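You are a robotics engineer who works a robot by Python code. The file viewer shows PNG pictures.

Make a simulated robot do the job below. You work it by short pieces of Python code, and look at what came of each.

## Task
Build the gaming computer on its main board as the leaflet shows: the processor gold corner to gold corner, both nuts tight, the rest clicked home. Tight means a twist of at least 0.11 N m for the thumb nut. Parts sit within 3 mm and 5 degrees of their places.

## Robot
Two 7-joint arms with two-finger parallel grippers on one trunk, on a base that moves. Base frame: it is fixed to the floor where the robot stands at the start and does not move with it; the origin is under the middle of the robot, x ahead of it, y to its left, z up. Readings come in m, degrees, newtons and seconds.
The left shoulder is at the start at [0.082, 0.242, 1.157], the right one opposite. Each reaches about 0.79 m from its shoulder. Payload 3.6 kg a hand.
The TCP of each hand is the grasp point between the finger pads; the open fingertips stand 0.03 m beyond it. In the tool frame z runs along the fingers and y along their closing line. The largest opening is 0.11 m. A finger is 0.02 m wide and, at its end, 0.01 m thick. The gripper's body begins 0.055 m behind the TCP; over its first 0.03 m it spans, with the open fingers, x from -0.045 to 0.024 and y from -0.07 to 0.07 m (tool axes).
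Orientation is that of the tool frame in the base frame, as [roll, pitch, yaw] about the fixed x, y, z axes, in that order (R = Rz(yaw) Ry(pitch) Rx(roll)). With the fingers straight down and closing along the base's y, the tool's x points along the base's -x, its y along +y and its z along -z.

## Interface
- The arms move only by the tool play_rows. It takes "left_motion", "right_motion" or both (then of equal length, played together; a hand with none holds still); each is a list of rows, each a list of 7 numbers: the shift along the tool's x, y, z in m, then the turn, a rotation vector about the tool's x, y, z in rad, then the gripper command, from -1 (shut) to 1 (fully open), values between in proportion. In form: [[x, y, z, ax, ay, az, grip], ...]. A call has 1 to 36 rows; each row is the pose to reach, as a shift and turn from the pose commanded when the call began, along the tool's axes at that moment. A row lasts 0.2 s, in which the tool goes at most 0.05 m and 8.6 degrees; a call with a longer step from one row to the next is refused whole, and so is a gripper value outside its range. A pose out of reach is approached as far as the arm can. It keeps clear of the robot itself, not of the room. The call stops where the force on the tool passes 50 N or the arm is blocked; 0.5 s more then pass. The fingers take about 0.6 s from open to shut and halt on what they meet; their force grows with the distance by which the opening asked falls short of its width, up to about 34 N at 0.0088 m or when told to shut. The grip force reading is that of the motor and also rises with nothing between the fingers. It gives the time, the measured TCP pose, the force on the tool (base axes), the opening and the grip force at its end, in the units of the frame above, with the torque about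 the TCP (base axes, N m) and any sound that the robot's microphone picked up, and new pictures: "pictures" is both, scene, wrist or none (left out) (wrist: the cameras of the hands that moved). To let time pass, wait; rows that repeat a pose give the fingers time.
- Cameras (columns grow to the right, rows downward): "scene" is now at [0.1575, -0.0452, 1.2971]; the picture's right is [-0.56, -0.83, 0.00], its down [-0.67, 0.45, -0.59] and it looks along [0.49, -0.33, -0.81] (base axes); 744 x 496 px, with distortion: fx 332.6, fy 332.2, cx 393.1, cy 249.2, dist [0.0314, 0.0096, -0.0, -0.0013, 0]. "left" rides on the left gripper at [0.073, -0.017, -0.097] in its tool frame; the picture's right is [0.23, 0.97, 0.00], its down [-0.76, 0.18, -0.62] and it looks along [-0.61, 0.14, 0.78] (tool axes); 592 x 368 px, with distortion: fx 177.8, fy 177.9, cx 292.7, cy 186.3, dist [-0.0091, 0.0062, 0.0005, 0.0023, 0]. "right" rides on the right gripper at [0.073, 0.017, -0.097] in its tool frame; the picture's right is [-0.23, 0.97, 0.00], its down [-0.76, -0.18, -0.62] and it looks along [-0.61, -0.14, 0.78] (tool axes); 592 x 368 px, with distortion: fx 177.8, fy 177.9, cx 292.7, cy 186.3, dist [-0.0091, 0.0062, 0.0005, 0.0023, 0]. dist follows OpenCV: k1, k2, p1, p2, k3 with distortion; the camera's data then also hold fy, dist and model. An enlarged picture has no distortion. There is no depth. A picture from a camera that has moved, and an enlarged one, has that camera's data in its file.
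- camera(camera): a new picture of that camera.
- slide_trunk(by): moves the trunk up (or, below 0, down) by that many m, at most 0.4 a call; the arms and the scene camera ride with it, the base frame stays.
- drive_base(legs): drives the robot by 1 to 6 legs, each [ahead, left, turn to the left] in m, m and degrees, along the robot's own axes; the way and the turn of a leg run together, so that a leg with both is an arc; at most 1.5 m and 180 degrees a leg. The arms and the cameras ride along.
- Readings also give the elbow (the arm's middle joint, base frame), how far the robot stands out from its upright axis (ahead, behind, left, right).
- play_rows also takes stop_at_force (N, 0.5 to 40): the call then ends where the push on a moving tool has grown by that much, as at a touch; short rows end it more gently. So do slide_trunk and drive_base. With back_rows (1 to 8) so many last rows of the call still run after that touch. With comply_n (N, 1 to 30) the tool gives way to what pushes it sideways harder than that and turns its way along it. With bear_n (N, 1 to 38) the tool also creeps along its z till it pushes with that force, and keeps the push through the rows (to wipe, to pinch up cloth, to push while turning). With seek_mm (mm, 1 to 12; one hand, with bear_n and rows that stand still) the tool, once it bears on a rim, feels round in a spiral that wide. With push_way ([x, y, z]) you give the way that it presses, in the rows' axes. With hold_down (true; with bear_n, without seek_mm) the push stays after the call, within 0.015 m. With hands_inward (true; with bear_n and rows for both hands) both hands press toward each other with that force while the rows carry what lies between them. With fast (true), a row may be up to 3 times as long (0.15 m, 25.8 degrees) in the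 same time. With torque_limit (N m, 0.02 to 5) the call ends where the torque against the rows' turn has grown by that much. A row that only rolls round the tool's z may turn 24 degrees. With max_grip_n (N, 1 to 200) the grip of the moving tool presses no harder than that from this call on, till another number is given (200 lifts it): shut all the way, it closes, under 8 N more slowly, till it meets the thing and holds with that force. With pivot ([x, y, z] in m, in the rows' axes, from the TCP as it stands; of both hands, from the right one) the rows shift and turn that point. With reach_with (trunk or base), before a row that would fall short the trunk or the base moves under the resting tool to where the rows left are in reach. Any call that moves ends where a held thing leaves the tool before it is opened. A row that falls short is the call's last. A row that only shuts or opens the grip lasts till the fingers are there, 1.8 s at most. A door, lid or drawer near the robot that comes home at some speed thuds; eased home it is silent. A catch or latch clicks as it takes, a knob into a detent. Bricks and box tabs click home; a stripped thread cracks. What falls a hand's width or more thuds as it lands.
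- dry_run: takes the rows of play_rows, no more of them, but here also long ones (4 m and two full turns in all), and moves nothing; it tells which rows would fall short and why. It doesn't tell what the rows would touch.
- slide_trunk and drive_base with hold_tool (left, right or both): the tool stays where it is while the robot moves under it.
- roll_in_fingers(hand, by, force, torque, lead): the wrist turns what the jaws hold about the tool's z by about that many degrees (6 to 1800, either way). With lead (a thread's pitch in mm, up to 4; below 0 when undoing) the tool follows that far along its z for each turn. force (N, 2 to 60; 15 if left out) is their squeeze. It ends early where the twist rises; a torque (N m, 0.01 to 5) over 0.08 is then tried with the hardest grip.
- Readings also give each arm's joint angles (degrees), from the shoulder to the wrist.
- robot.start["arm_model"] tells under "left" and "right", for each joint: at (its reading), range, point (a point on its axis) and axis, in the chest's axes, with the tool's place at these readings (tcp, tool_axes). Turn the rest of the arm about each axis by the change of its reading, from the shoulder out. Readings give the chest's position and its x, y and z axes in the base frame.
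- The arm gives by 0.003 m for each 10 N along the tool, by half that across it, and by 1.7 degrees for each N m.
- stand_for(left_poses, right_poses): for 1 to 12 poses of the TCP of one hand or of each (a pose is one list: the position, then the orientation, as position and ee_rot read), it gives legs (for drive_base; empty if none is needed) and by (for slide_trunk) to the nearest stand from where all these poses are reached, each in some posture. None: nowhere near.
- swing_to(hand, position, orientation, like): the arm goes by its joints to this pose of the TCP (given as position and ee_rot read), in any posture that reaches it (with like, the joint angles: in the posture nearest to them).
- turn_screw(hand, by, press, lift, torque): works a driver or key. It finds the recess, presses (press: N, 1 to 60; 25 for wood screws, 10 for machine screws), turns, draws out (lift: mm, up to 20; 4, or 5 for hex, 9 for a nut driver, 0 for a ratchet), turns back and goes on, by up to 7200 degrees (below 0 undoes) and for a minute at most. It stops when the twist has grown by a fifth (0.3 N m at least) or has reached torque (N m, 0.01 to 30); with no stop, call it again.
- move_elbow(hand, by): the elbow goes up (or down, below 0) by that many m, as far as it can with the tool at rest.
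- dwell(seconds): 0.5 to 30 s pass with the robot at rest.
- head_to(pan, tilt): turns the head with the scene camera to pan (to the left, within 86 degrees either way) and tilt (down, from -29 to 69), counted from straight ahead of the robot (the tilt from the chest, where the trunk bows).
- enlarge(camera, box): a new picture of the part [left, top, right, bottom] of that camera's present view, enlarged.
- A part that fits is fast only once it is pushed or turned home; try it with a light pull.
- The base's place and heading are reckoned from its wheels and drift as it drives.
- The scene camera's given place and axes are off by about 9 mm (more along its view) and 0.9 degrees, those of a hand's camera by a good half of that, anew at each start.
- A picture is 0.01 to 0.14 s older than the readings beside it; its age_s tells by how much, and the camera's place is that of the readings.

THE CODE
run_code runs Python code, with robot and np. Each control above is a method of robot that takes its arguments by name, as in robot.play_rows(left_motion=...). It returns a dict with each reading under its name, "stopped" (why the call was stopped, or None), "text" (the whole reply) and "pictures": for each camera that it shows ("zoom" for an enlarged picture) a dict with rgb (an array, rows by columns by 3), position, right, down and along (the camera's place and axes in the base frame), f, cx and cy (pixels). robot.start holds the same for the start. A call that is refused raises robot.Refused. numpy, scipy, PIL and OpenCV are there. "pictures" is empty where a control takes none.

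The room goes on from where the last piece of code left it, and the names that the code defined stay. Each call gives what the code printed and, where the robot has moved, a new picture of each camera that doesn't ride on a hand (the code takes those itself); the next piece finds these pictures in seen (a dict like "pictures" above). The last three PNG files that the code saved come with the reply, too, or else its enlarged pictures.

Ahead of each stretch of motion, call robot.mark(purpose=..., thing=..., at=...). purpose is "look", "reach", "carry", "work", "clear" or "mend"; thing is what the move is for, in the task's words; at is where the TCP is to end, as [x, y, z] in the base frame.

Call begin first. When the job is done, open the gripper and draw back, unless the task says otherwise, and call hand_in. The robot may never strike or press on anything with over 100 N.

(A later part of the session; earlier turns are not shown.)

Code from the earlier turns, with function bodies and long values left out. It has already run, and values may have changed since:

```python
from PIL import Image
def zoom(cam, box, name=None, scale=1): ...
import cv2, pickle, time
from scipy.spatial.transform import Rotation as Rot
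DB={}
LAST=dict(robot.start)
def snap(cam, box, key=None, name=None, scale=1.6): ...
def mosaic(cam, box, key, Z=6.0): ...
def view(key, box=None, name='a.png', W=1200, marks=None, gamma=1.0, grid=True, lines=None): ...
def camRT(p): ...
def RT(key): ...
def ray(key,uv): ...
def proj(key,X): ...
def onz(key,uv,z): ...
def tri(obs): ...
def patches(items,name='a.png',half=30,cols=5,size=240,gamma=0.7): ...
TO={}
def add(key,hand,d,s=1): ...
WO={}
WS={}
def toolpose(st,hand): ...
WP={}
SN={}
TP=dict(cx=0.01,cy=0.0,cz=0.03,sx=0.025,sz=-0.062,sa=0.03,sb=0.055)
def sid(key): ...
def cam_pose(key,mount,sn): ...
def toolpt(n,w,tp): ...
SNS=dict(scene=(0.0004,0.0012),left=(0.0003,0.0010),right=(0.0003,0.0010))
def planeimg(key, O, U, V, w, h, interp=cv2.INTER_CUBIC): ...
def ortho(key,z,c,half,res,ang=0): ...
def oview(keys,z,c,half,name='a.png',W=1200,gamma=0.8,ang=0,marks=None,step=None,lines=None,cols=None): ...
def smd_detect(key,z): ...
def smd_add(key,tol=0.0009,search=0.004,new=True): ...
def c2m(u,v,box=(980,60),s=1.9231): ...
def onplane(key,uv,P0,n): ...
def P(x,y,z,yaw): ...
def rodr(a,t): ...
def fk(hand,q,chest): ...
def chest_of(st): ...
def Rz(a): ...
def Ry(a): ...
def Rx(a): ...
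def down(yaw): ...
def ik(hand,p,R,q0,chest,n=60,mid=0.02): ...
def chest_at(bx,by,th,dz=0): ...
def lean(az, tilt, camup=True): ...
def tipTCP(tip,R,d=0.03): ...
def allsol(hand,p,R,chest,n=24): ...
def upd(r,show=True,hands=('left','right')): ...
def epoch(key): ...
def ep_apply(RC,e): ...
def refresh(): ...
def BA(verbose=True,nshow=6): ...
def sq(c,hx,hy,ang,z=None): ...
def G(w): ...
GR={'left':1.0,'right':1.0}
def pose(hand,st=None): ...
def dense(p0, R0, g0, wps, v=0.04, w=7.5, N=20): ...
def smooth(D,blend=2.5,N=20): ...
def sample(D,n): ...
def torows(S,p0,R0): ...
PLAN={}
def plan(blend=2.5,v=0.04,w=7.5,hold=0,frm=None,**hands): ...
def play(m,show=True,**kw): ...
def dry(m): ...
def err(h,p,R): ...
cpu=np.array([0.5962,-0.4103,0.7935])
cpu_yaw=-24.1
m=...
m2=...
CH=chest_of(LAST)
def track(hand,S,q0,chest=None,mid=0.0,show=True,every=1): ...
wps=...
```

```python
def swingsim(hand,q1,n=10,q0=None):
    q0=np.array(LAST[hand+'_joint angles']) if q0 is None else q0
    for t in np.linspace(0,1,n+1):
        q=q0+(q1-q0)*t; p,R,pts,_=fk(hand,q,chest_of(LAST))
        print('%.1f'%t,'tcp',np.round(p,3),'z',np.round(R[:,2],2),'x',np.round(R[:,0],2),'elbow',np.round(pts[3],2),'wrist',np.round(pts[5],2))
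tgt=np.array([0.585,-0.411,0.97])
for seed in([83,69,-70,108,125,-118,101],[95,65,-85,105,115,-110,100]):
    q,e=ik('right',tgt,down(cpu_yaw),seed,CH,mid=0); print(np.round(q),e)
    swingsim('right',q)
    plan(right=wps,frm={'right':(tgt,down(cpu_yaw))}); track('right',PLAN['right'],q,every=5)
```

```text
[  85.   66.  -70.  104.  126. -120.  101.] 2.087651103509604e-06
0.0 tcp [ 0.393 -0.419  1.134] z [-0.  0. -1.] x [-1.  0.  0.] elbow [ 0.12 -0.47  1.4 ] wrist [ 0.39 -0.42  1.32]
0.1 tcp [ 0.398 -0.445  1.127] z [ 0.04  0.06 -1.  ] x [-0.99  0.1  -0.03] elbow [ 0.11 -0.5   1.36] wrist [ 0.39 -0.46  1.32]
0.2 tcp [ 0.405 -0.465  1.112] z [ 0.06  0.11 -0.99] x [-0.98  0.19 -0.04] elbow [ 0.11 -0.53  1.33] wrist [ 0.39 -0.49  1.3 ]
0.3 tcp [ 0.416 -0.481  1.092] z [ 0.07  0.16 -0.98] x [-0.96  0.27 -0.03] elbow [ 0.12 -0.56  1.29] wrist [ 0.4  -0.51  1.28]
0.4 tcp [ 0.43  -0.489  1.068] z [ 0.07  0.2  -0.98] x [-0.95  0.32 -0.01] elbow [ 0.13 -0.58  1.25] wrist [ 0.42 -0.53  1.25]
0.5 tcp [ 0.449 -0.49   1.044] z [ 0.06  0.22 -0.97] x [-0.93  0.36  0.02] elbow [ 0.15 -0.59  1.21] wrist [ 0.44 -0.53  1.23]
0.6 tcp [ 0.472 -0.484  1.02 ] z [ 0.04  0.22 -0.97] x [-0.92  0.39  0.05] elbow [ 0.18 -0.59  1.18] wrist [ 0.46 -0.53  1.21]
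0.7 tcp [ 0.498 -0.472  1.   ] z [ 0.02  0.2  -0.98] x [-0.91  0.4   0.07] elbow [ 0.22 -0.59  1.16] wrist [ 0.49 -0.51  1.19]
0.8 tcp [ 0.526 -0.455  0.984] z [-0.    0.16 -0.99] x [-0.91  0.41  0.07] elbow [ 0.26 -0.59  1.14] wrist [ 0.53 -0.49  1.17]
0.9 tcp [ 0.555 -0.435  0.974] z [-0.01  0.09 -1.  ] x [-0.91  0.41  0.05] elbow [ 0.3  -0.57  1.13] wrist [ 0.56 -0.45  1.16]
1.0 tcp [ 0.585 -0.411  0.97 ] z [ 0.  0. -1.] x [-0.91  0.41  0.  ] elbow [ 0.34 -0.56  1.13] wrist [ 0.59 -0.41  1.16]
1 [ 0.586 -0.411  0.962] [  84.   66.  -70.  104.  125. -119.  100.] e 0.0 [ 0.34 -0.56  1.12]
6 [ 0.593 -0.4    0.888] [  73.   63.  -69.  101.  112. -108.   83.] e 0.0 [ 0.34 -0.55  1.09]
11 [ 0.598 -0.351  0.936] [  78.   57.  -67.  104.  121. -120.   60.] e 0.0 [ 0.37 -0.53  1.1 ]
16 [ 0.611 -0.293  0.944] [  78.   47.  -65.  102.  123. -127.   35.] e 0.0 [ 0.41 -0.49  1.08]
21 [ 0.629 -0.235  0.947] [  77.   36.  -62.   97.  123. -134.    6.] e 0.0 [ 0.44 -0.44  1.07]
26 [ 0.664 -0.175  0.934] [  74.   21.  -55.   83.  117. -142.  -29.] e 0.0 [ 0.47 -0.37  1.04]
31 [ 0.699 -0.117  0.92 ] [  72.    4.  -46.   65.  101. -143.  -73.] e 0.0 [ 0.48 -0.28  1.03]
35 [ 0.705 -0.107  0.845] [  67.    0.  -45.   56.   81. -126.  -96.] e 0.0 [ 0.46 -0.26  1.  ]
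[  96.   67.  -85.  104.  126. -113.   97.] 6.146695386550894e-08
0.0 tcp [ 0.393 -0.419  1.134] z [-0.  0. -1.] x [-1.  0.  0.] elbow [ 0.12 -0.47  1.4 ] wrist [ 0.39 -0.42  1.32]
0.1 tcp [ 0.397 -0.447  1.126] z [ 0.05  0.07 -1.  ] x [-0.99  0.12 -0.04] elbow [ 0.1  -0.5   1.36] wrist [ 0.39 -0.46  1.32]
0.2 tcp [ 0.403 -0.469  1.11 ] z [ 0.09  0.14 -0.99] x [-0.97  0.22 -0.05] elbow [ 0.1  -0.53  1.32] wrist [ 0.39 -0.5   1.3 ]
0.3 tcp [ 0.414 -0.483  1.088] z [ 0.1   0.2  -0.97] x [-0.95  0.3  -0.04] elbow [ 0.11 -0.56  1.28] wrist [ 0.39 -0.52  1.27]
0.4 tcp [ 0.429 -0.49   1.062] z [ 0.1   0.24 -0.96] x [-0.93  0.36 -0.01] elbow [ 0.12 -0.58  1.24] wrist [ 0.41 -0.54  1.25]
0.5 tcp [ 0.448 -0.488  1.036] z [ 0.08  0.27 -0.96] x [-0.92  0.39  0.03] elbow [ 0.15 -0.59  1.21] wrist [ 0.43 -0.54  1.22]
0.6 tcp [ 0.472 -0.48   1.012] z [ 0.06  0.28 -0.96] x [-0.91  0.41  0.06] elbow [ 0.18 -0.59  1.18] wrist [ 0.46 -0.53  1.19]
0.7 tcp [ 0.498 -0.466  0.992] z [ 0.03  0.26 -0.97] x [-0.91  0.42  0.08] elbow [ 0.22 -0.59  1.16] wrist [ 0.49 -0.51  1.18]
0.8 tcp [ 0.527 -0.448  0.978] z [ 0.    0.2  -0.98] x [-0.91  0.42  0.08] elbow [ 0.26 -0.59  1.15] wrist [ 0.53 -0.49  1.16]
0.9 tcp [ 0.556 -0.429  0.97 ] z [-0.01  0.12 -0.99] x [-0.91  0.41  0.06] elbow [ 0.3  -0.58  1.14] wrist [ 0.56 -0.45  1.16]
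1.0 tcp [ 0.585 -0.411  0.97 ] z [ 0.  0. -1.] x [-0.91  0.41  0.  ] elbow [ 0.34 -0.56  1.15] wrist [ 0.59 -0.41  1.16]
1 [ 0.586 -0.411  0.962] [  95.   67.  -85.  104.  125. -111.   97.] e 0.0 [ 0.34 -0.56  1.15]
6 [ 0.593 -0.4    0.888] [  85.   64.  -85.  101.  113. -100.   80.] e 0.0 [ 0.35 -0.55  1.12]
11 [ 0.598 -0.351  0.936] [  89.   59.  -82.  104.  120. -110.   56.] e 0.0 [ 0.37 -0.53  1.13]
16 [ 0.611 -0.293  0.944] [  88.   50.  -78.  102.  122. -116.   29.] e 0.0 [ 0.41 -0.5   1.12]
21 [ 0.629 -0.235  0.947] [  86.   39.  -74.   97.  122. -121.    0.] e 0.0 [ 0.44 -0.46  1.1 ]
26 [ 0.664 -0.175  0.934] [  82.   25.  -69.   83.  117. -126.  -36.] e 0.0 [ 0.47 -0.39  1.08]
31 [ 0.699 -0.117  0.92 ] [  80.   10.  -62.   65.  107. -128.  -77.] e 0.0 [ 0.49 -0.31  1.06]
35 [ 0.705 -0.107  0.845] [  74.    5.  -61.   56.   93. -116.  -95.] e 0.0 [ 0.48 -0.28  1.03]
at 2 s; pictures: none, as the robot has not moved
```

```python
def eul(R): return [float(x) for x in Rot.from_matrix(R).as_euler('xyz',degrees=True)]
robot.mark(purpose='reach',thing='processor',at=[0.596,-0.410,0.821])
r=upd(robot.swing_to(hand='right',position=[0.585,-0.411,0.97],orientation=eul(down(cpu_yaw)),like=[96,67,-85,104,126,-113,97]))
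err('right',[0.585,-0.411,0.97],down(cpu_yaw)); print(LAST['chest position'],LAST['right_elbow'])
r=robot.camera(camera='right'); Image.fromarray(r['pictures']['right']['rgb']).resize((1184,736)).save('a.png')
```

```text
t 5.5 stopped: None
  left [0.4535, -0.0915, 1.1295] [179.9, -0.1, -180.0] F [-0.1, -1.4, 0.1] T [0.02, 0.02, 0.01] w 0.1101 0.2 q [136.8, 4.3, -95.2, 101.6, 155.8, -97.9, 122.7]
  right [0.5848, -0.4107, 0.9685] [179.8, 0.0, 156.0] F [-0.2, 0.0, -0.2] T [0.01, 0.01, -0.03] w 0.1099 0.0 q [94.5, 67.5, -82.9, 104.1, 125.5, -112.7, 97.3]
  err mm [-0.2  0.3 -1.5] deg [ 0.18 -0.08  0.1 ]
[0.1708, -0.0392, 1.1633] [0.3345, -0.5591, 1.143]
at 6 s; pictures: scene, a.png
```

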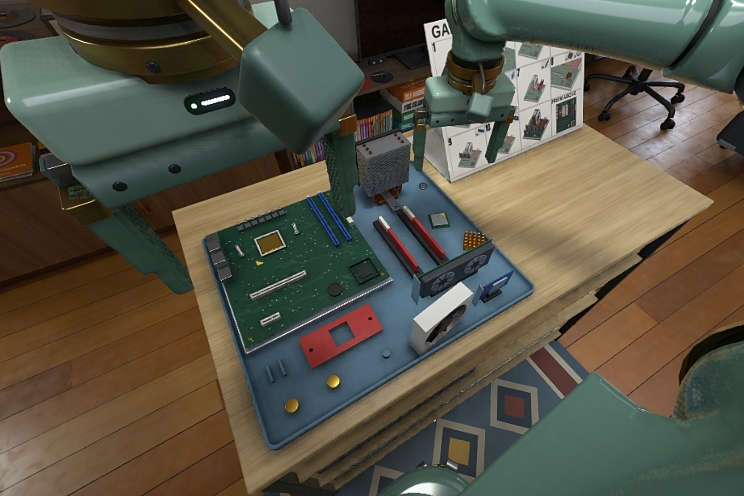

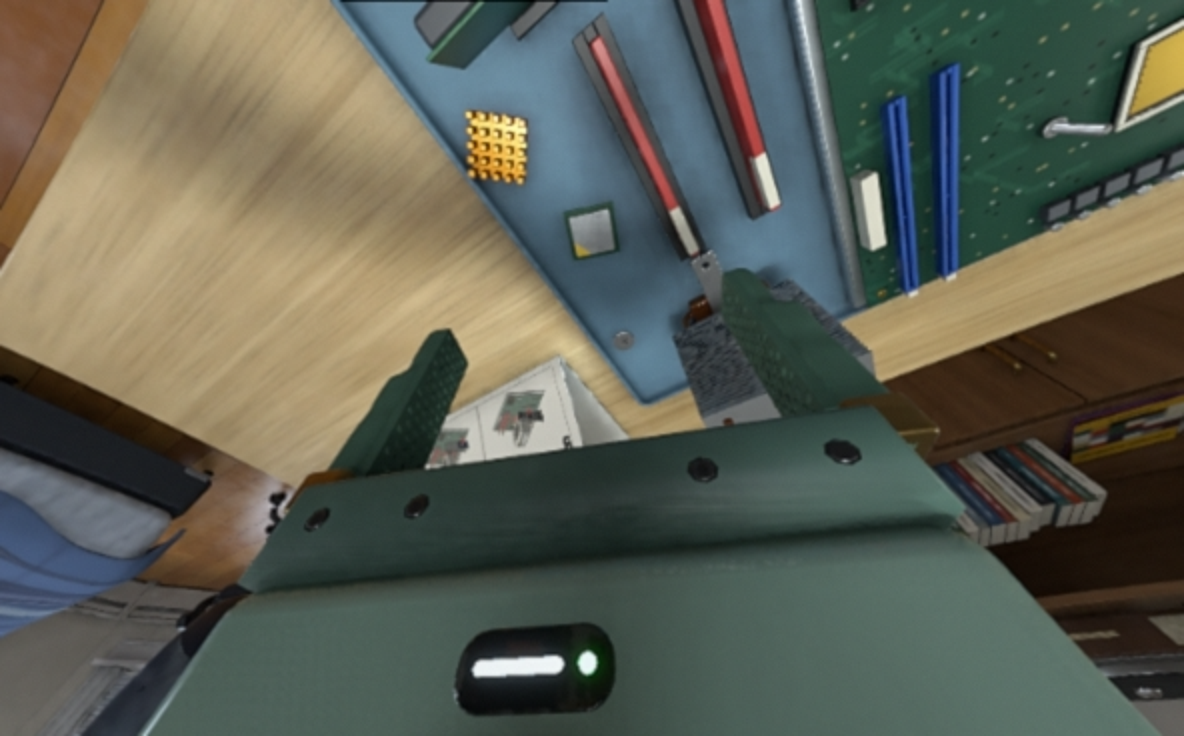

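```python
mosaic('right',[195,0,592,215],'R2'); mosaic('scene',[195,10,545,365],'S2'); 
r=robot.camera(camera='left'); Image.fromarray(r['pictures']['left']['rgb']).resize((1184,736)).save('c.png')
refresh()
for k in('S2','R2'): smd_add(k,tol=0.0012,search=0.005)
view('R2',name='a.png',W=1600); view('S2',[1200,0,2050,1050],name='b.png',gamma=0.7)
```

```text
S2 found 97 matched 97 shift mm [0.   0.04]
R2 found 42 matched 39 shift mm [-2.13  0.54]
a.png box [0, 0, 2354, 1298] scale 0.6797
b.png box [1200, 0, 2050, 1050] scale 0.9524
at 6 s; pictures: c.png, a.png, b.png
```

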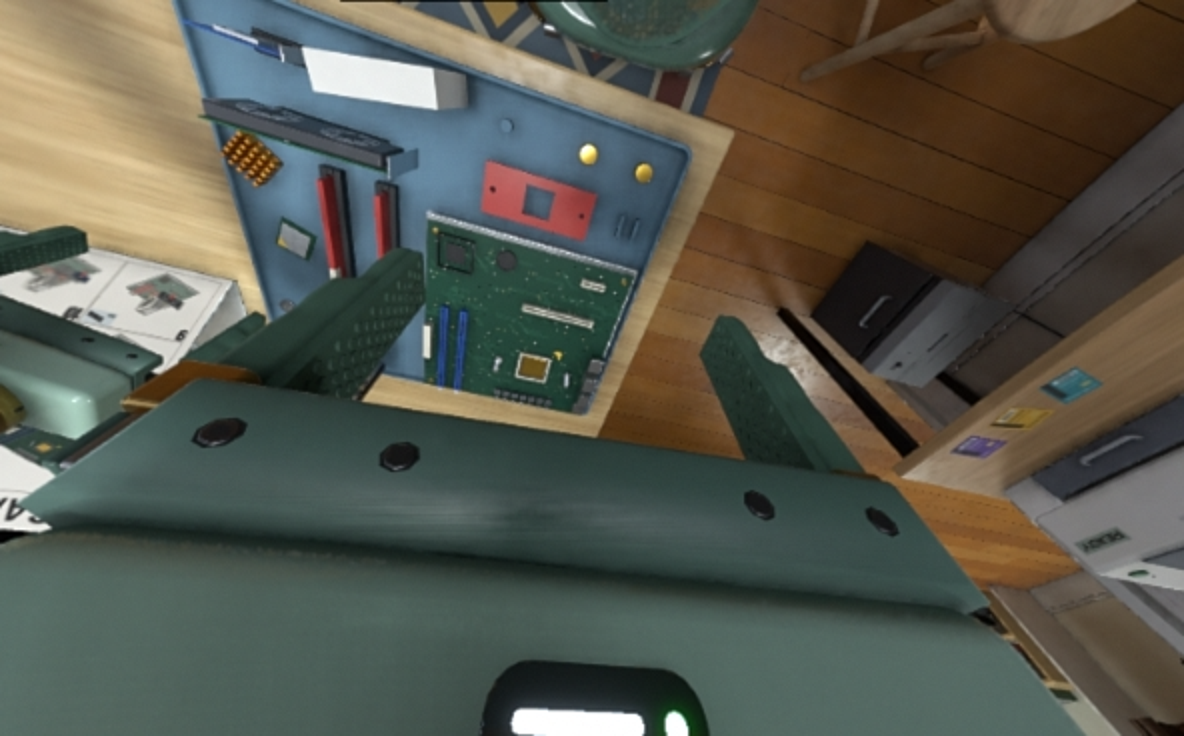

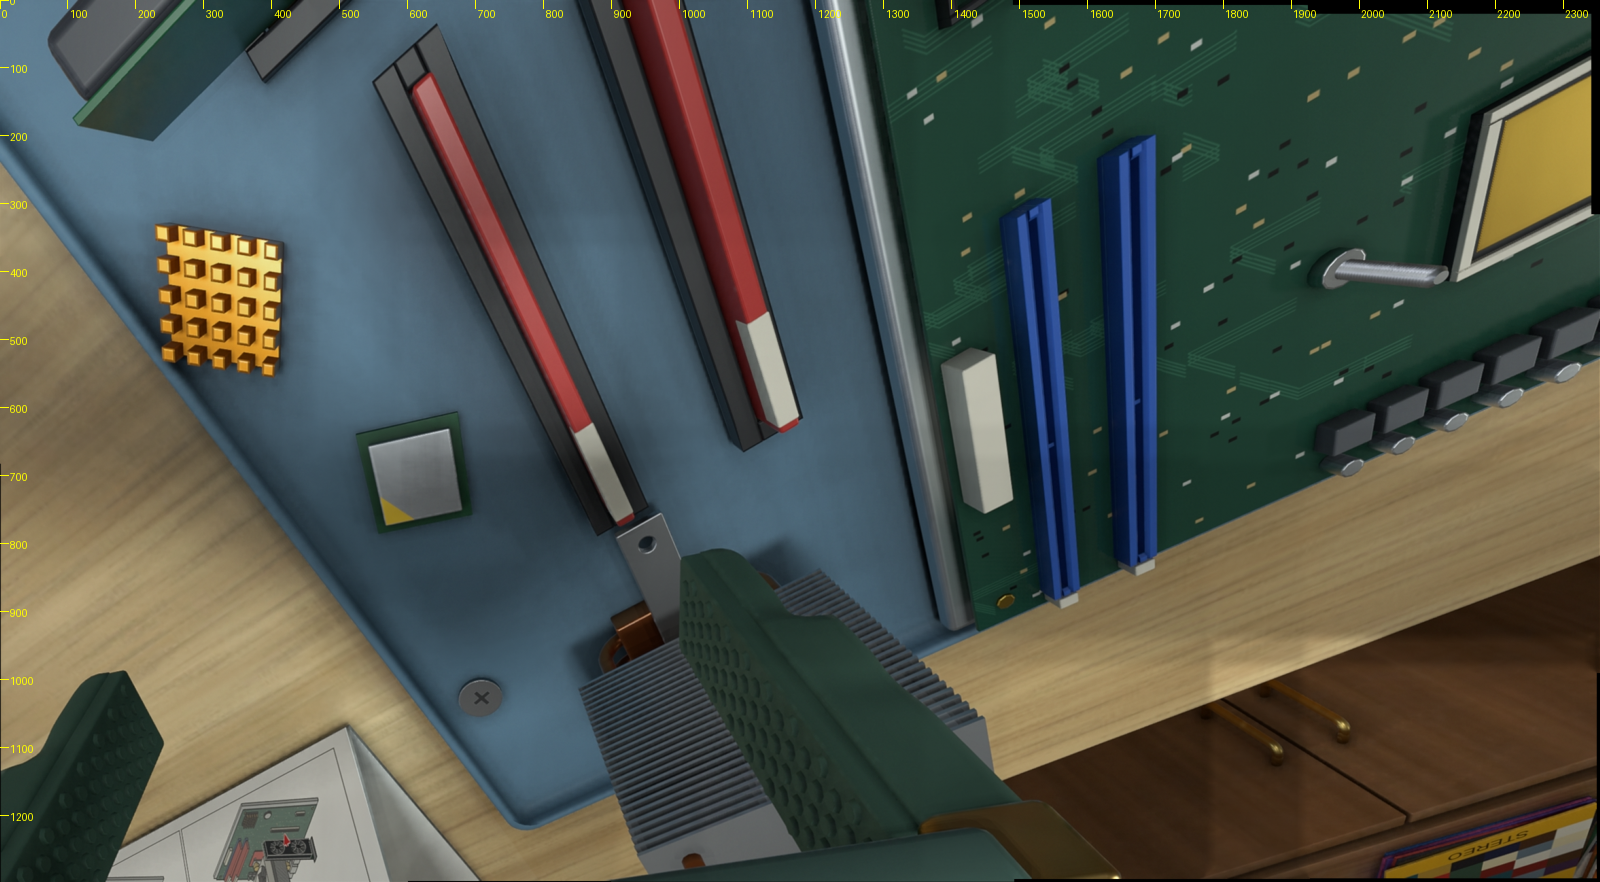

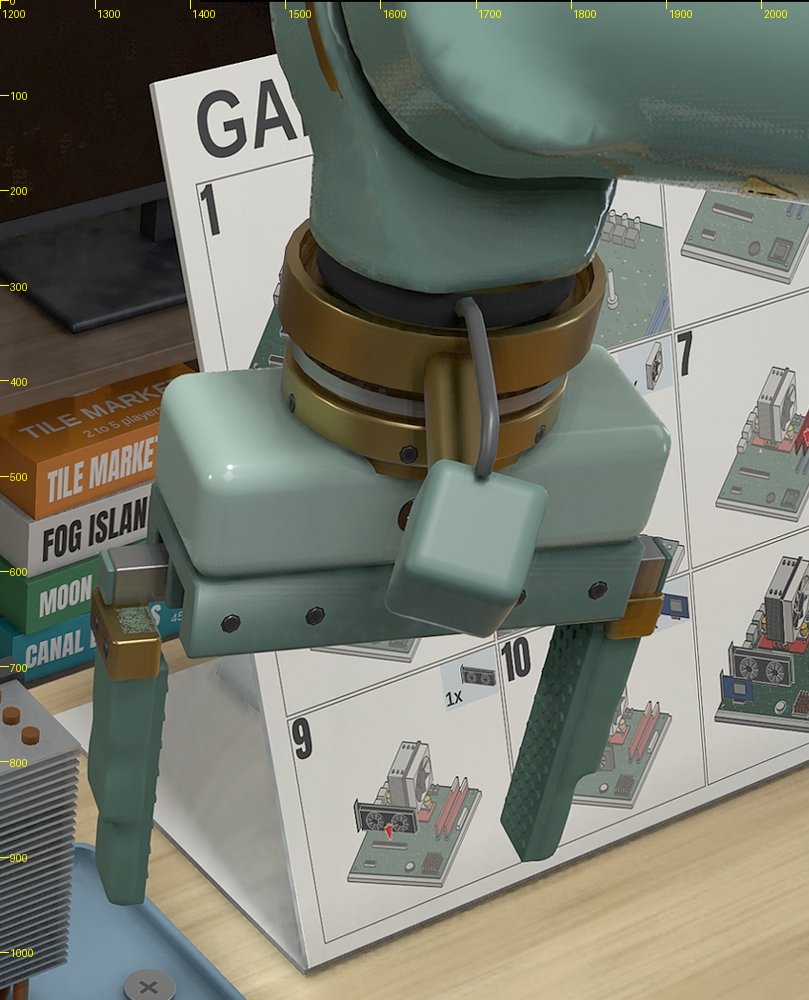

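```python
def toolproj(key,hand,n):
    p=DB[key]; Rt,t=toolpose(p['state'],hand); return proj(key,t+Rt@toolpt(n,p['state'][hand+'_gripper_width'],TP))
def screw_refine(key,uv,half=22):
    im=DB[key]['rgb'].astype(np.float32).mean(2); u,v=int(round(uv[0])),int(round(uv[1]))
    sub=im[v-half:v+half+1,u-half:u+half+1]; bg=np.median(np.r_[sub[0],sub[-1],sub[:,0],sub[:,-1]])
    m=(sub<0.5*(bg+np.percentile(sub,3))).astype(np.uint8)
    cs,_=cv2.findContours(m,cv2.RETR_EXTERNAL,cv2.CHAIN_APPROX_NONE); c=cv2.convexHull(max(cs,key=cv2.contourArea)); M=cv2.moments(c)
    return np.array([M['m10']/M['m00']+u-half,M['m01']/M['m00']+v-half])
for n in('sb+','sa+','sb-'):
    uv=toolproj('S2','right',n); TO[('S2','right',n)]=screw_refine('S2',uv,18); print(n,uv,TO[('S2','right',n)])
def gold_centroid(key,c,z,half=0.009):
    res=0.00005; o=ortho(key,z,c,half,res).astype(np.float32)
    d=o[...,0]-o[...,2]; pk=np.percentile(d,97); w=np.clip((d-0.35*pk)/(0.3*pk),0,1)
    yy,xx=np.mgrid[:o.shape[0],:o.shape[1]]
    return proj(key,[c[0]+half-(w*yy).sum()/w.sum()*res,c[1]+half-(w*xx).sum()/w.sum()*res,z])
WO.pop('cpuG'); 
WO['cpuT']={k:gold_centroid(k,(0.602,-0.425),0.7935,0.011) for k in('S0','R0','S1','R1','L1','S2','R2')}; WS['cpuT']=0.4
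BA()
print(WP['cpuT'])
patches([(n,'S2',toolproj('S2','right',n)) for n in('c+-','c--','c++','sb+','sa+','sb-')],'a.png',half=20,cols=6,size=200)
b1=oview(['S2','R2','L1'],WP['cpuT'][2],(0.595,-0.41),0.028,'b.png',W=1500,cols=3)
```

```text
sb+ [1445.4314  660.8779] [1441.8405  654.3363]
sa+ [1533.691   652.9487] [1530.3611  646.3253]
sb- [1829.8198  626.3449] [1827.0886  619.3499]
rms 0.381 n 1280 it 7 EP {0: (array([ 2.21, -0.6 ]), np.float64(0.035))}
scene [-13.2   -4.61   8.77] [-0.818 -0.6    0.274] sd [0.48 0.45 0.6 ] [0.051 0.065 0.056]
left [5.24 4.57 9.61] [-0.527  0.169 -0.328] sd [0.1  0.29 0.49] [0.057 0.048 0.043]
right [ 1.11  1.46 -2.98] [ 0.064 -0.195  0.545] sd [0.12 0.29 0.49] [0.049 0.045 0.046]
{'cx': 9.63, 'cy': 0.75, 'cz': 30.02, 'sx': 23.24, 'sz': -63.96, 'sa': 25.29, 'sb': 46.05}
{'fan': (0.8791, 0.88), 'nut': (0.8063, 1.05), 'pl': (0.7988, 1.47), 'scr': (0.813, 1.21), 'smd': (0.8121, 0.63)}
(0.0, 'scene') [ 0.17 -0.07  0.12] [0.017 0.035 0.02 ]
(2.1, 'left') [ 0.26 -0.08  0.39] [-0.058 -0.055 -0.009]
(2.1, 'right') [-0.01 -0.53  0.27] [ 0.005 -0.044  0.006]
(2.1, 'scene') [-0.05  0.16  0.05] [-0.026 -0.009 -0.01 ]
(5.5, 'right') [-0.17  0.62 -0.22] [-0.057  0.117  0.005]
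(5.5, 'scene') [-0.09 -0.07 -0.18] [ 0.002 -0.027 -0.01 ]
[(('S2', 'right', 'sb+'), 5.4), (('S2', 'right', 'sa+'), 5.3), (('S2', 'right', 'sb-'), 5.1), (('cpuT', 'R2'), 2.4), (('s', (5.5, 'right')), 2.1), (('s', (5.5, 'right')), 2.0)]
[ 0.6028 -0.4261  0.7934]
a.png scale 5.0 cell 200
b.png mm/px 0.1120 cell 500 500 centre [ 0.595 -0.41 ]
at 6 s; pictures: a.png, b.png
```

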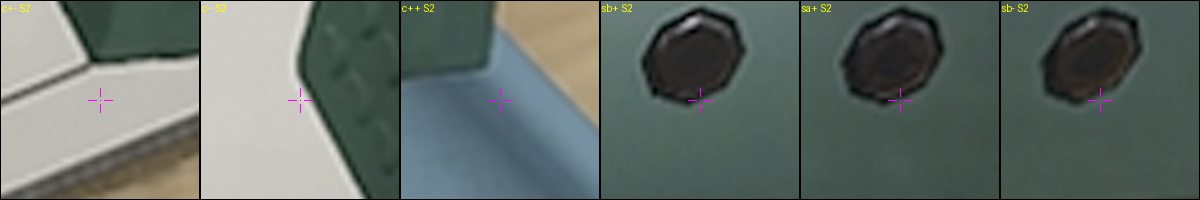

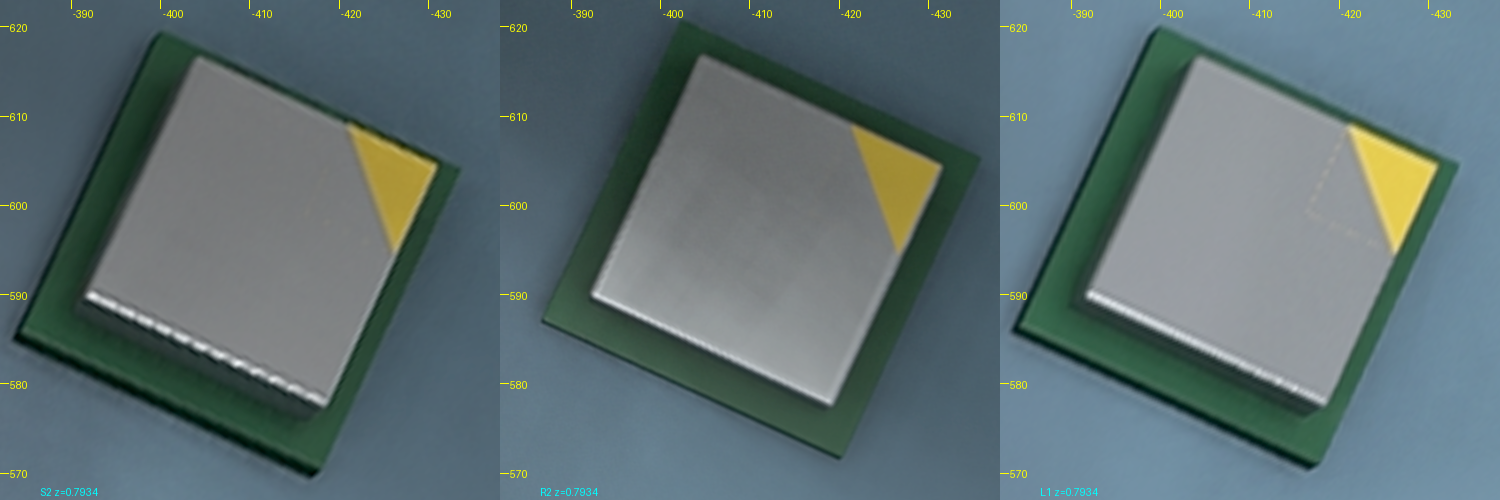

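```python
mosaic('left',[0,0,470,230],'L2'); refresh()
for k in('R0','R1','R2','L0','L1','L2'):
    p=DB[k]; Rt,t=toolpose(p['state'],p['cam']); R,C=camRT(p)
    print(k,np.round(Rt.T@(C-t)*1e3,2),np.round(R@Rt,4).ravel())
for k in('S0','S1','S2'):
    p=DB[k]; Rc,pc=chest_of(p['state']); R,C=camRT(p); print(k,C,np.round(Rc.T@(C-pc)*1e3,2),p['along'],p['state']['robot x, y, heading'])
for i in range(3):
    r=robot.camera(camera='right'); print(r['pictures']['right']['position'],r['text'][:200], r.get('right_position'))
for k in('R0','R1','R2','L0','L1','L2'):
    st=DB[k]['state']; h=DB[k]['cam']; print(k,np.round((fk(h,st[h+'_joint angles'],chest_of(st))[0]-st[h+'_position'])*1e3,1))
```

```text
R0 [ 73.41  16.3  -95.6 ] [-0.2284  0.9736 -0.0003 -0.7618 -0.1789 -0.6226 -0.6062 -0.142   0.7825]
R1 [ 73.07  16.9  -98.17] [-0.2298  0.9732  0.0006 -0.7623 -0.1796 -0.6218 -0.6051 -0.1433  0.7832]
R2 [ 71.59  16.09 -98.94] [-0.2254  0.9743 -0.0015 -0.7629 -0.1774 -0.6217 -0.606  -0.139   0.7832]
L0 [ 72.   -17.33 -97.83] [ 0.2272  0.9738  0.0005 -0.7621  0.1782 -0.6224 -0.6063  0.141   0.7827]
L1 [ 72.17 -16.23 -97.2 ] [ 0.2268  0.9739  0.0006 -0.7618  0.1778 -0.623  -0.6069  0.1409  0.7822]
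L2 [ 73.27 -18.13 -95.7 ] [ 0.2268  0.9739  0.0033 -0.7603  0.1791 -0.6244 -0.6087  0.1391  0.7811]
S0 [ 0.1575 -0.0452  1.2971] [ 70.34 -44.57 148.11] [ 0.4868 -0.3274 -0.8098] [0.001, 0.0039, -0.1]
S1 [ 0.2661 -0.0853  1.297 ] [ 71.05 -44.89 148.48] [ 0.4863 -0.3275 -0.8101] [0.107, -0.0366, 0.1]
S2 [ 0.2662 -0.0851  1.2959] [ 70.86 -45.82 147.21] [ 0.4864 -0.3276 -0.81  ] [0.1068, -0.0365, 0.1]
[ 0.5258 -0.3672  1.0675] taken None
[ 0.5258 -0.3672  1.0675] taken None
[ 0.5258 -0.3672  1.0675] taken None
R0 [-1.5 -0.7 -5.1]
R1 [-1.7 -0.9 -3.2]
R2 [-0.   0.8 -1.4]
L0 [-0.4 -0.4 -4.2]
L1 [-1.1  0.9 -4.3]
L2 [-1.8  0.3 -3.4]
at 6 s; pictures: 199_zoom.png, 200_zoom.png, 201_zoom.png
```

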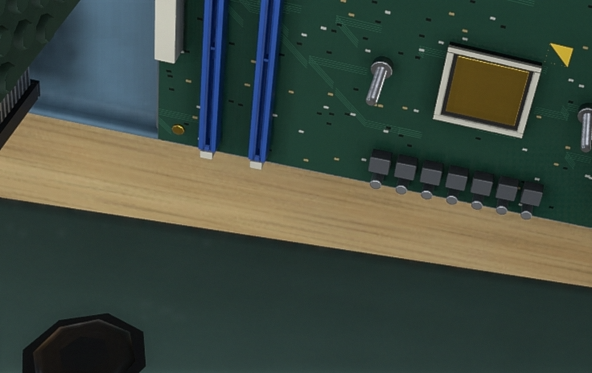

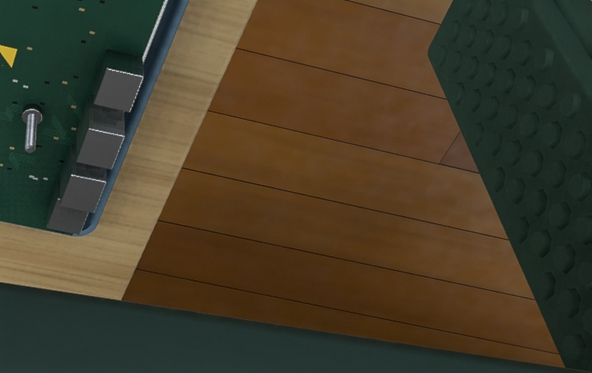

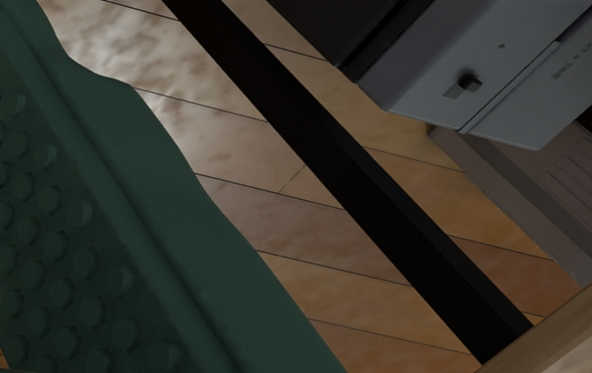

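```python
def nominal(hand):
    s=1 if hand=='left' else -1
    right=np.array([0.2273*s,0.9738,0]); right/=np.linalg.norm(right)
    h=np.array([-right[1],right[0],0]); along=h*0.6226+np.array([0,0,0.7825]); along/=np.linalg.norm(along)
    return np.array([right,np.cross(along,right),along]),np.array([0.0727,-0.01697*s,-0.0971])
NOM={h:nominal(h) for h in('left','right')}
def tool_from_cam(p,hand):
    R,C=camRT(p); Rm,tm=NOM[hand]; Rt=R.T@Rm; return Rt,C-Rt@tm
TRUE={}
for k in('R0','R1','R2','L0','L1','L2'): TRUE[(sid(k),DB[k]['cam'])]=tool_from_cam(DB[k],DB[k]['cam'])
def toolpose(st,hand):
    k=(st['time_s'],hand)
    if k in TRUE: return TRUE[k]
    return Rot.from_euler('xyz',st[hand+'_ee_rot'],degrees=True).as_matrix(),np.array(st[hand+'_position'],float)
PIC={}
def sense(*hands):
    for h in hands:
        p=robot.camera(camera=h)['pictures'][h]; PIC[h]=p; TRUE[(LAST['time_s'],h)]=tool_from_cam(p,h)
def play(m,show=True,**kw):
    r=robot.play_rows(**m,**kw)
    for k,rows in m.items(): GR[k.split('_')[0]]=rows[-1][6]
    hs=[k.split('_')[0] for k in m]; upd(r,show,hs); sense('left','right')
    if show:
        for h in hs: print('  true',h,np.round(pose(h)[0],4),np.round(eul(pose(h)[1]),2))
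    return r
for k,(R,t) in TRUE.items(): print(k,t,np.round(eul(R),2))
smd_add('L2',tol=0.0012)
SNS.update(scene=(0.0001,0.0002),left=(0.0001,0.0002),right=(0.0001,0.0002))
BA(nshow=9); print(WP['cpuT'])
```

```text
(0.0, 'right') [ 0.2859 -0.3792  1.1357] [ 179.88    0.1  -179.96]
(2.1, 'right') [ 0.394  -0.4187  1.1387] [179.92  -0.07 179.96]
(5.5, 'right') [ 0.5855 -0.4117  0.9703] [179.7   -0.04 156.11]
(0.0, 'left') [ 0.3454 -0.0523  1.1254] [179.93  -0.01 180.  ]
(2.1, 'left') [ 0.4537 -0.0923  1.1269] [179.92  -0.07 179.97]
(5.5, 'left') [ 0.4532 -0.093   1.1283] [-179.95    0.07  179.97]
L2 found 96 matched 96 shift mm [0.6 1.1]
rms 0.450 n 1478 it 11 EP {0: (array([ 1.78, -0.15]), np.float64(0.074))}
scene [-13.26  -5.23   9.28] [-0.735 -0.647  0.148] sd [0.26 0.3  0.45] [0.023 0.03  0.027]
left [ 4.7   5.41 10.05] [-0.563  0.211 -0.472] sd [0.07 0.27 0.44] [0.028 0.028 0.025]
right [ 0.41 -0.07 -1.55] [ 0.103 -0.16   0.361] sd [0.09 0.27 0.44] [0.022 0.02  0.027]
{'cx': 9.66, 'cy': 0.58, 'cz': 30.0, 'sx': 22.92, 'sz': -63.36, 'sa': 25.31, 'sb': 46.09}
{'fan': (0.8779, 0.84), 'nut': (0.8045, 1.0), 'pl': (0.7971, 1.43), 'scr': (0.8114, 1.17), 'smd': (0.8106, 0.53)}
(0.0, 'left') [-0.04 -0.11 -0.55] [-0.002  0.005  0.001]
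(0.0, 'right') [-0.07  0.04  0.07] [0.006 0.007 0.009]
(0.0, 'scene') [ 0.13  0.06 -0.03] [ 0.011  0.003 -0.001]
(2.1, 'left') [ 0.15 -0.31  0.05] [-0.017 -0.011 -0.005]
(2.1, 'right') [ 0.09 -0.15  0.24] [ 0.004 -0.026 -0.001]
(2.1, 'scene') [-0.07 -0.02  0.03] [-0.008 -0.002  0.001]
(5.5, 'left') [-0.05  0.97  0.09] [0.027 0.006 0.002]
(5.5, 'right') [-0.06  0.22 -0.31] [-0.006  0.018 -0.01 ]
(5.5, 'scene') [-0.04 -0.04  0.  ] [-0.002 -0.002 -0.   ]
[(('s', (5.5, 'left')), 9.7), (('s', (0.0, 'left')), -5.5), (('s', (2.1, 'left')), -3.1), (('s', (5.5, 'right')), -3.1), (('s', (5.5, 'left')), 2.4), (('s', (2.1, 'right')), 2.4)]
[ 0.6024 -0.4266  0.7924]
at 6 s; pictures: none, as the robot has not moved
```

```python
SNS.update(scene=(0.0005,0.001),left=(0.0006,0.001),right=(0.0006,0.001))
BA(nshow=9); print(WP['cpuT'])
for k in('R0','R1','R2','L0','L1','L2'):
    st=DB[k]['state'];h=DB[k]['cam']; R,t=TRUE[(sid(k),h)]; sn=SN[(sid(k),h)]
    Rr=Rot.from_euler('xyz',st[h+'_ee_rot'],degrees=True).as_matrix()
    print(k,'fit-cam',np.round(sn[:3]*1e3,2),np.round(np.degrees(sn[3:]),2),'read-cam',np.round((np.array(st[h+'_position'])-t)*1e3,2),np.round(np.degrees(Rot.from_matrix(Rr@R.T).as_rotvec()),2))
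```

```text
rms 0.223 n 1478 it 4 EP {0: (array([ 2.11, -0.42]), np.float64(0.072))}
scene [-12.86  -5.15   9.38] [-0.719 -0.622  0.209] sd [0.55 0.52 0.75] [0.047 0.064 0.056]
left [4.63 5.61 9.91] [-0.642  0.152 -0.421] sd [0.1  0.29 0.52] [0.056 0.051 0.045]
right [ 0.26  0.2  -1.62] [ 0.043 -0.227  0.431] sd [0.13 0.3  0.52] [0.051 0.05  0.049]
{'cx': 9.64, 'cy': 0.61, 'cz': 30.01, 'sx': 22.97, 'sz': -63.63, 'sa': 25.24, 'sb': 45.97}
{'fan': (0.8781, 0.94), 'nut': (0.8052, 1.13), 'pl': (0.7978, 1.52), 'scr': (0.812, 1.27), 'smd': (0.8111, 0.74)}
(0.0, 'left') [-0.31 -0.21 -0.93] [-0.016 -0.038 -0.005]
(0.0, 'right') [0.06 0.03 0.28] [0.004 0.03  0.013]
(0.0, 'scene') [0.18 0.12 0.06] [ 0.012  0.017 -0.005]
(2.1, 'left') [ 0.11 -0.51 -0.03] [-0.016 -0.018 -0.012]
(2.1, 'right') [ 0.28 -0.61  0.36] [ 0.016 -0.038  0.028]
(2.1, 'scene') [-0.1   0.05 -0.02] [-0.02  -0.01   0.001]
(5.5, 'left') [0.07 0.64 0.61] [ 0.063  0.066 -0.011]
(5.5, 'right') [-0.29  0.69 -0.43] [-0.029  0.028 -0.032]
(5.5, 'scene') [-0.04 -0.14 -0.03] [ 0.003 -0.008  0.003]
[(('m', 'scene'), -1.6), (('s', (0.0, 'left')), -1.6), (('m', 'left'), 1.4), (('m', 'left'), -1.3), (('smd12', 'S0'), 1.2), (('m', 'left'), 1.2)]
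[ 0.6019 -0.4261  0.7929]
R0 fit-cam [0.06 0.03 0.28] [0.   0.03 0.01] read-cam [0.71 0.72 1.5 ] [-0.02  0.    0.06]
R1 fit-cam [ 0.28 -0.61  0.36] [ 0.02 -0.04  0.03] read-cam [ 0.52  0.29 -0.99] [ 0.02 -0.07  0.14]
R2 fit-cam [-0.29  0.69 -0.43] [-0.03  0.03 -0.03] read-cam [-0.74  0.96 -1.76] [-0.11 -0.   -0.11]
L0 fit-cam [-0.31 -0.21 -0.93] [-0.02 -0.04 -0.  ] read-cam [-0.69  0.42 -0.71] [ 0.03 -0.01  0.  ]
L1 fit-cam [ 0.11 -0.51 -0.03] [-0.02 -0.02 -0.01] read-cam [-0.6  -0.66 -0.14] [0.02 0.03 0.03]
L2 fit-cam [0.07 0.64 0.61] [ 0.06  0.07 -0.01] read-cam [0.27 1.46 1.23] [0.15 0.17 0.03]
at 6 s; pictures: none, as the robot has not moved
```

```python
def fuse(st,hand,campic):
    R1,t1=tool_from_cam(campic,hand)
    R2=Rot.from_euler('xyz',st[hand+'_ee_rot'],degrees=True).as_matrix(); t2=np.array(st[hand+'_position'])
    return Rot.from_rotvec(0.4*Rot.from_matrix(R2@R1.T).as_rotvec()).as_matrix()@R1,0.55*t1+0.45*t2
for k in('R0','R1','R2','L0','L1','L2'): TRUE[(sid(k),DB[k]['cam'])]=fuse(DB[k]['state'],DB[k]['cam'],DB[k])
def sense(*hands):
    for h in hands:
        p=robot.camera(camera=h)['pictures'][h]; PIC[h]=p; TRUE[(LAST['time_s'],h)]=fuse(LAST,h,p)
def cam_pose(key,mount,sn):
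    p=DB[key]
    if '_RC2' not in p:
        if p['cam']=='scene': R,C=camRT(p); o=C
        else:
            Rt,o=toolpose(p['state'],p['cam']); Rm,tm=NOM[p['cam']]; R=Rm@Rt.T; C=o+Rt@tm
        p['_RC2']=(R,C,o)
    R,C,o=p['_RC2']
    if sn is not None:
        Q=Rot.from_rotvec(sn[3:]).as_matrix(); C=o+Q@(C-o)+sn[:3]; R=R@Q.T
    return Rot.from_rotvec(mount[3:]).as_matrix()@R, C+R.T@mount[:3]
SNS.update(scene=(0.0005,0.0008),left=(0.00045,0.0008),right=(0.00045,0.0008))
SN.clear(); BA(nshow=9); print(WP['cpuT'])
def best(hand,t=None):
    k=(LAST['time_s'] if t is None else t,hand); R,p=TRUE[k]; sn=SN.get(k,np.zeros(6))
    return p+sn[:3],Rot.from_rotvec(sn[3:]).as_matrix()@R
print(best('right'))
CMD={'right':(np.array([0.585,-0.411,0.97]),down(cpu_yaw)),'left':(np.array([0.4535,-0.0926,1.1275]),down(0))}
def plan(blend=2.5,v=0.04,w=7.5,hold=0,frm=None,**hands):
    Ds={};st={}
    for h,wps in hands.items():
        st[h]=(frm or {}).get(h) or CMD[h]
        Ds[h]=smooth(dense(*st[h],GR[h],wps,v,w),blend)
    n=max(int(np.ceil((len(D)-1)/20)) for D in Ds.values())
    out={}
    for h,D in Ds.items():
        S=sample(D,n); S=np.vstack([S]+[S[-1:]]*hold); PLAN[h]=S; out[h+'_motion']=torows(S,*st[h])
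    return out
def report(h):
    p,R=best(h); c,Rc=CMD[h]
    print('  %s est'%h,np.round(p,4),'cmd',np.round(c,4),'est-cmd mm',np.round((p-c)*1e3,2),'deg',np.round(np.degrees(Rot.from_matrix(R@Rc.T).as_rotvec()),2))
def play(m,show=True,**kw):
    r=robot.play_rows(**m,**kw)
    hs=[k.split('_')[0] for k in m]; upd(r,show,hs); sense('left','right')
    for h in hs:
        row=np.array(m[h+'_motion'][-1]); GR[h]=float(row[6]); p,R=CMD[h]
        CMD[h]=(p+R@row[:3],R@Rot.from_rotvec(row[3:6]).as_matrix())
        if show: report(h)
        if r['stopped']: print('  !! stopped; CMD to be re-estimated')
    return r
cpu=np.array([WP['cpuT'][0],WP['cpuT'][1],WP['cpuT'][2]])-Rz(cpu_yaw)@np.array([0.0113,-0.0113,0]); print(cpu)
b1=oview(['S2','R2'],cpu[2],cpu,0.028,'b.png',W=1000,lines=[(sq(cpu,.015,.015,cpu_yaw),(255,0,255))])
```

```text
rms 0.214 n 1478 it 4 EP {0: (array([ 1.94, -0.51]), np.float64(0.062))}
scene [-12.9   -5.1    9.14] [-0.697 -0.606  0.224] sd [0.5  0.49 0.67] [0.042 0.057 0.049]
left [4.64 5.64 9.83] [-0.642  0.149 -0.413] sd [0.1  0.29 0.5 ] [0.051 0.046 0.041]
right [ 0.21  0.26 -1.71] [ 0.017 -0.246  0.431] sd [0.12 0.29 0.5 ] [0.045 0.043 0.045]
{'cx': 9.64, 'cy': 0.64, 'cz': 30.01, 'sx': 23.01, 'sz': -63.73, 'sa': 25.22, 'sb': 45.95}
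{'fan': (0.8781, 0.9), 'nut': (0.8053, 1.08), 'pl': (0.7978, 1.49), 'scr': (0.812, 1.23), 'smd': (0.8111, 0.67)}
(0.0, 'left') [-0.06 -0.1  -0.57] [-0.014 -0.021  0.01 ]
(0.0, 'right') [-0.12 -0.02 -0.31] [-0.011  0.031 -0.   ]
(0.0, 'scene') [0.24 0.14 0.08] [0.009 0.017 0.002]
(2.1, 'left') [ 0.21 -0.03  0.04] [-0.001 -0.016 -0.01 ]
(2.1, 'right') [ 0.11 -0.62  0.48] [ 0.015 -0.03  -0.012]
(2.1, 'scene') [-0.12  0.03 -0.02] [-0.017 -0.009 -0.002]
(5.5, 'left') [-0.11  0.18  0.17] [ 0.027  0.035 -0.014]
(5.5, 'right') [-0.06  0.55  0.15] [-0.002  0.011  0.015]
(5.5, 'scene') [-0.07 -0.15 -0.06] [ 0.005 -0.009 -0.   ]
[(('m', 'scene'), -1.6), (('s', (2.1, 'right')), -1.4), (('m', 'left'), 1.4), (('m', 'left'), -1.3), (('s', (0.0, 'left')), -1.3), (('s', (5.5, 'right')), 1.2)]
[ 0.6017 -0.4257  0.7928]
(array([ 0.5851, -0.4107,  0.9696]), array([[-0.9141,  0.4054,  0.0012],
       [ 0.4054,  0.9141,  0.0043],
       [ 0.0006,  0.0044, -1.    ]]))
[ 0.596  -0.4108  0.7928]
b.png mm/px 0.1120 cell 500 500 centre [ 0.596  -0.4108]
at 6 s; pictures: b.png
```

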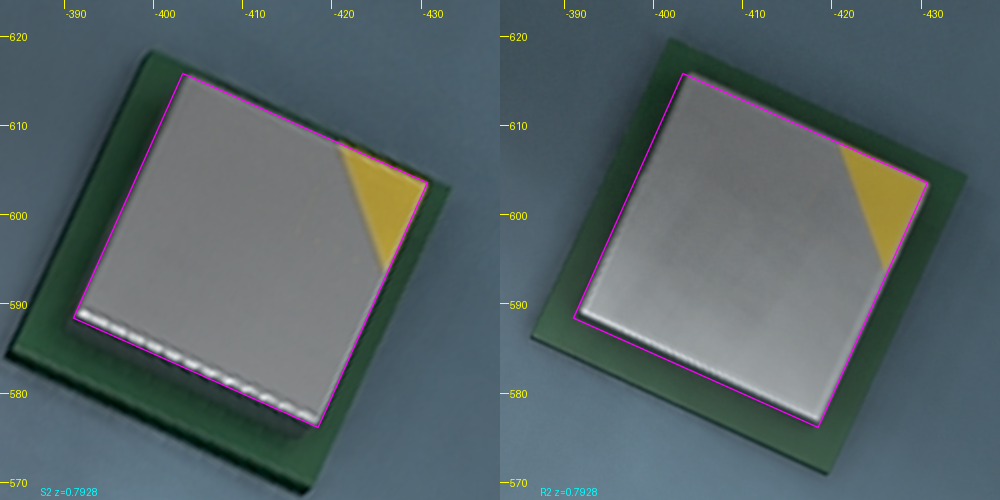

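```python
cpu=np.array([0.5962,-0.4111,0.7928])
robot.mark(purpose='reach',thing='processor',at=[0.596,-0.411,0.821])
m=plan(right=[dict(p=[cpu[0],cpu[1],0.88],g=G(0.035),v=0.03),dict(p=[cpu[0],cpu[1],0.831],v=0.018)])
r=play(m)
mosaic('right',[195,60,440,230],'R3'); mosaic('scene',[385,120,510,260],'S3'); refresh()
view('R3',name='a.png'); view('S3',name='b.png',gamma=0.7)
```

```text
t 7.8 stopped: None
  right [0.5966, -0.4109, 0.8299] [-179.9, -0.3, 156.0] F [-0.3, 0.8, 0.5] T [0.0, 0.0, 0.01] w 0.0349 0.1 q [76.8, 61.9, -84.0, 94.8, 105.1, -91.6, 84.8]
  >> right joints allow a turn about the tool's z of: [90.0, -260.0]
  right est [ 0.597  -0.4115  0.8303] cmd [ 0.5962 -0.4111  0.831 ] est-cmd mm [ 0.76 -0.38 -0.68] deg [0.02 0.31 0.16]
a.png box [0, 0, 1473, 1033] scale 0.8147
b.png box [0, 0, 748, 839] scale 1.1919
at 8 s; pictures: scene, a.png, b.png
```

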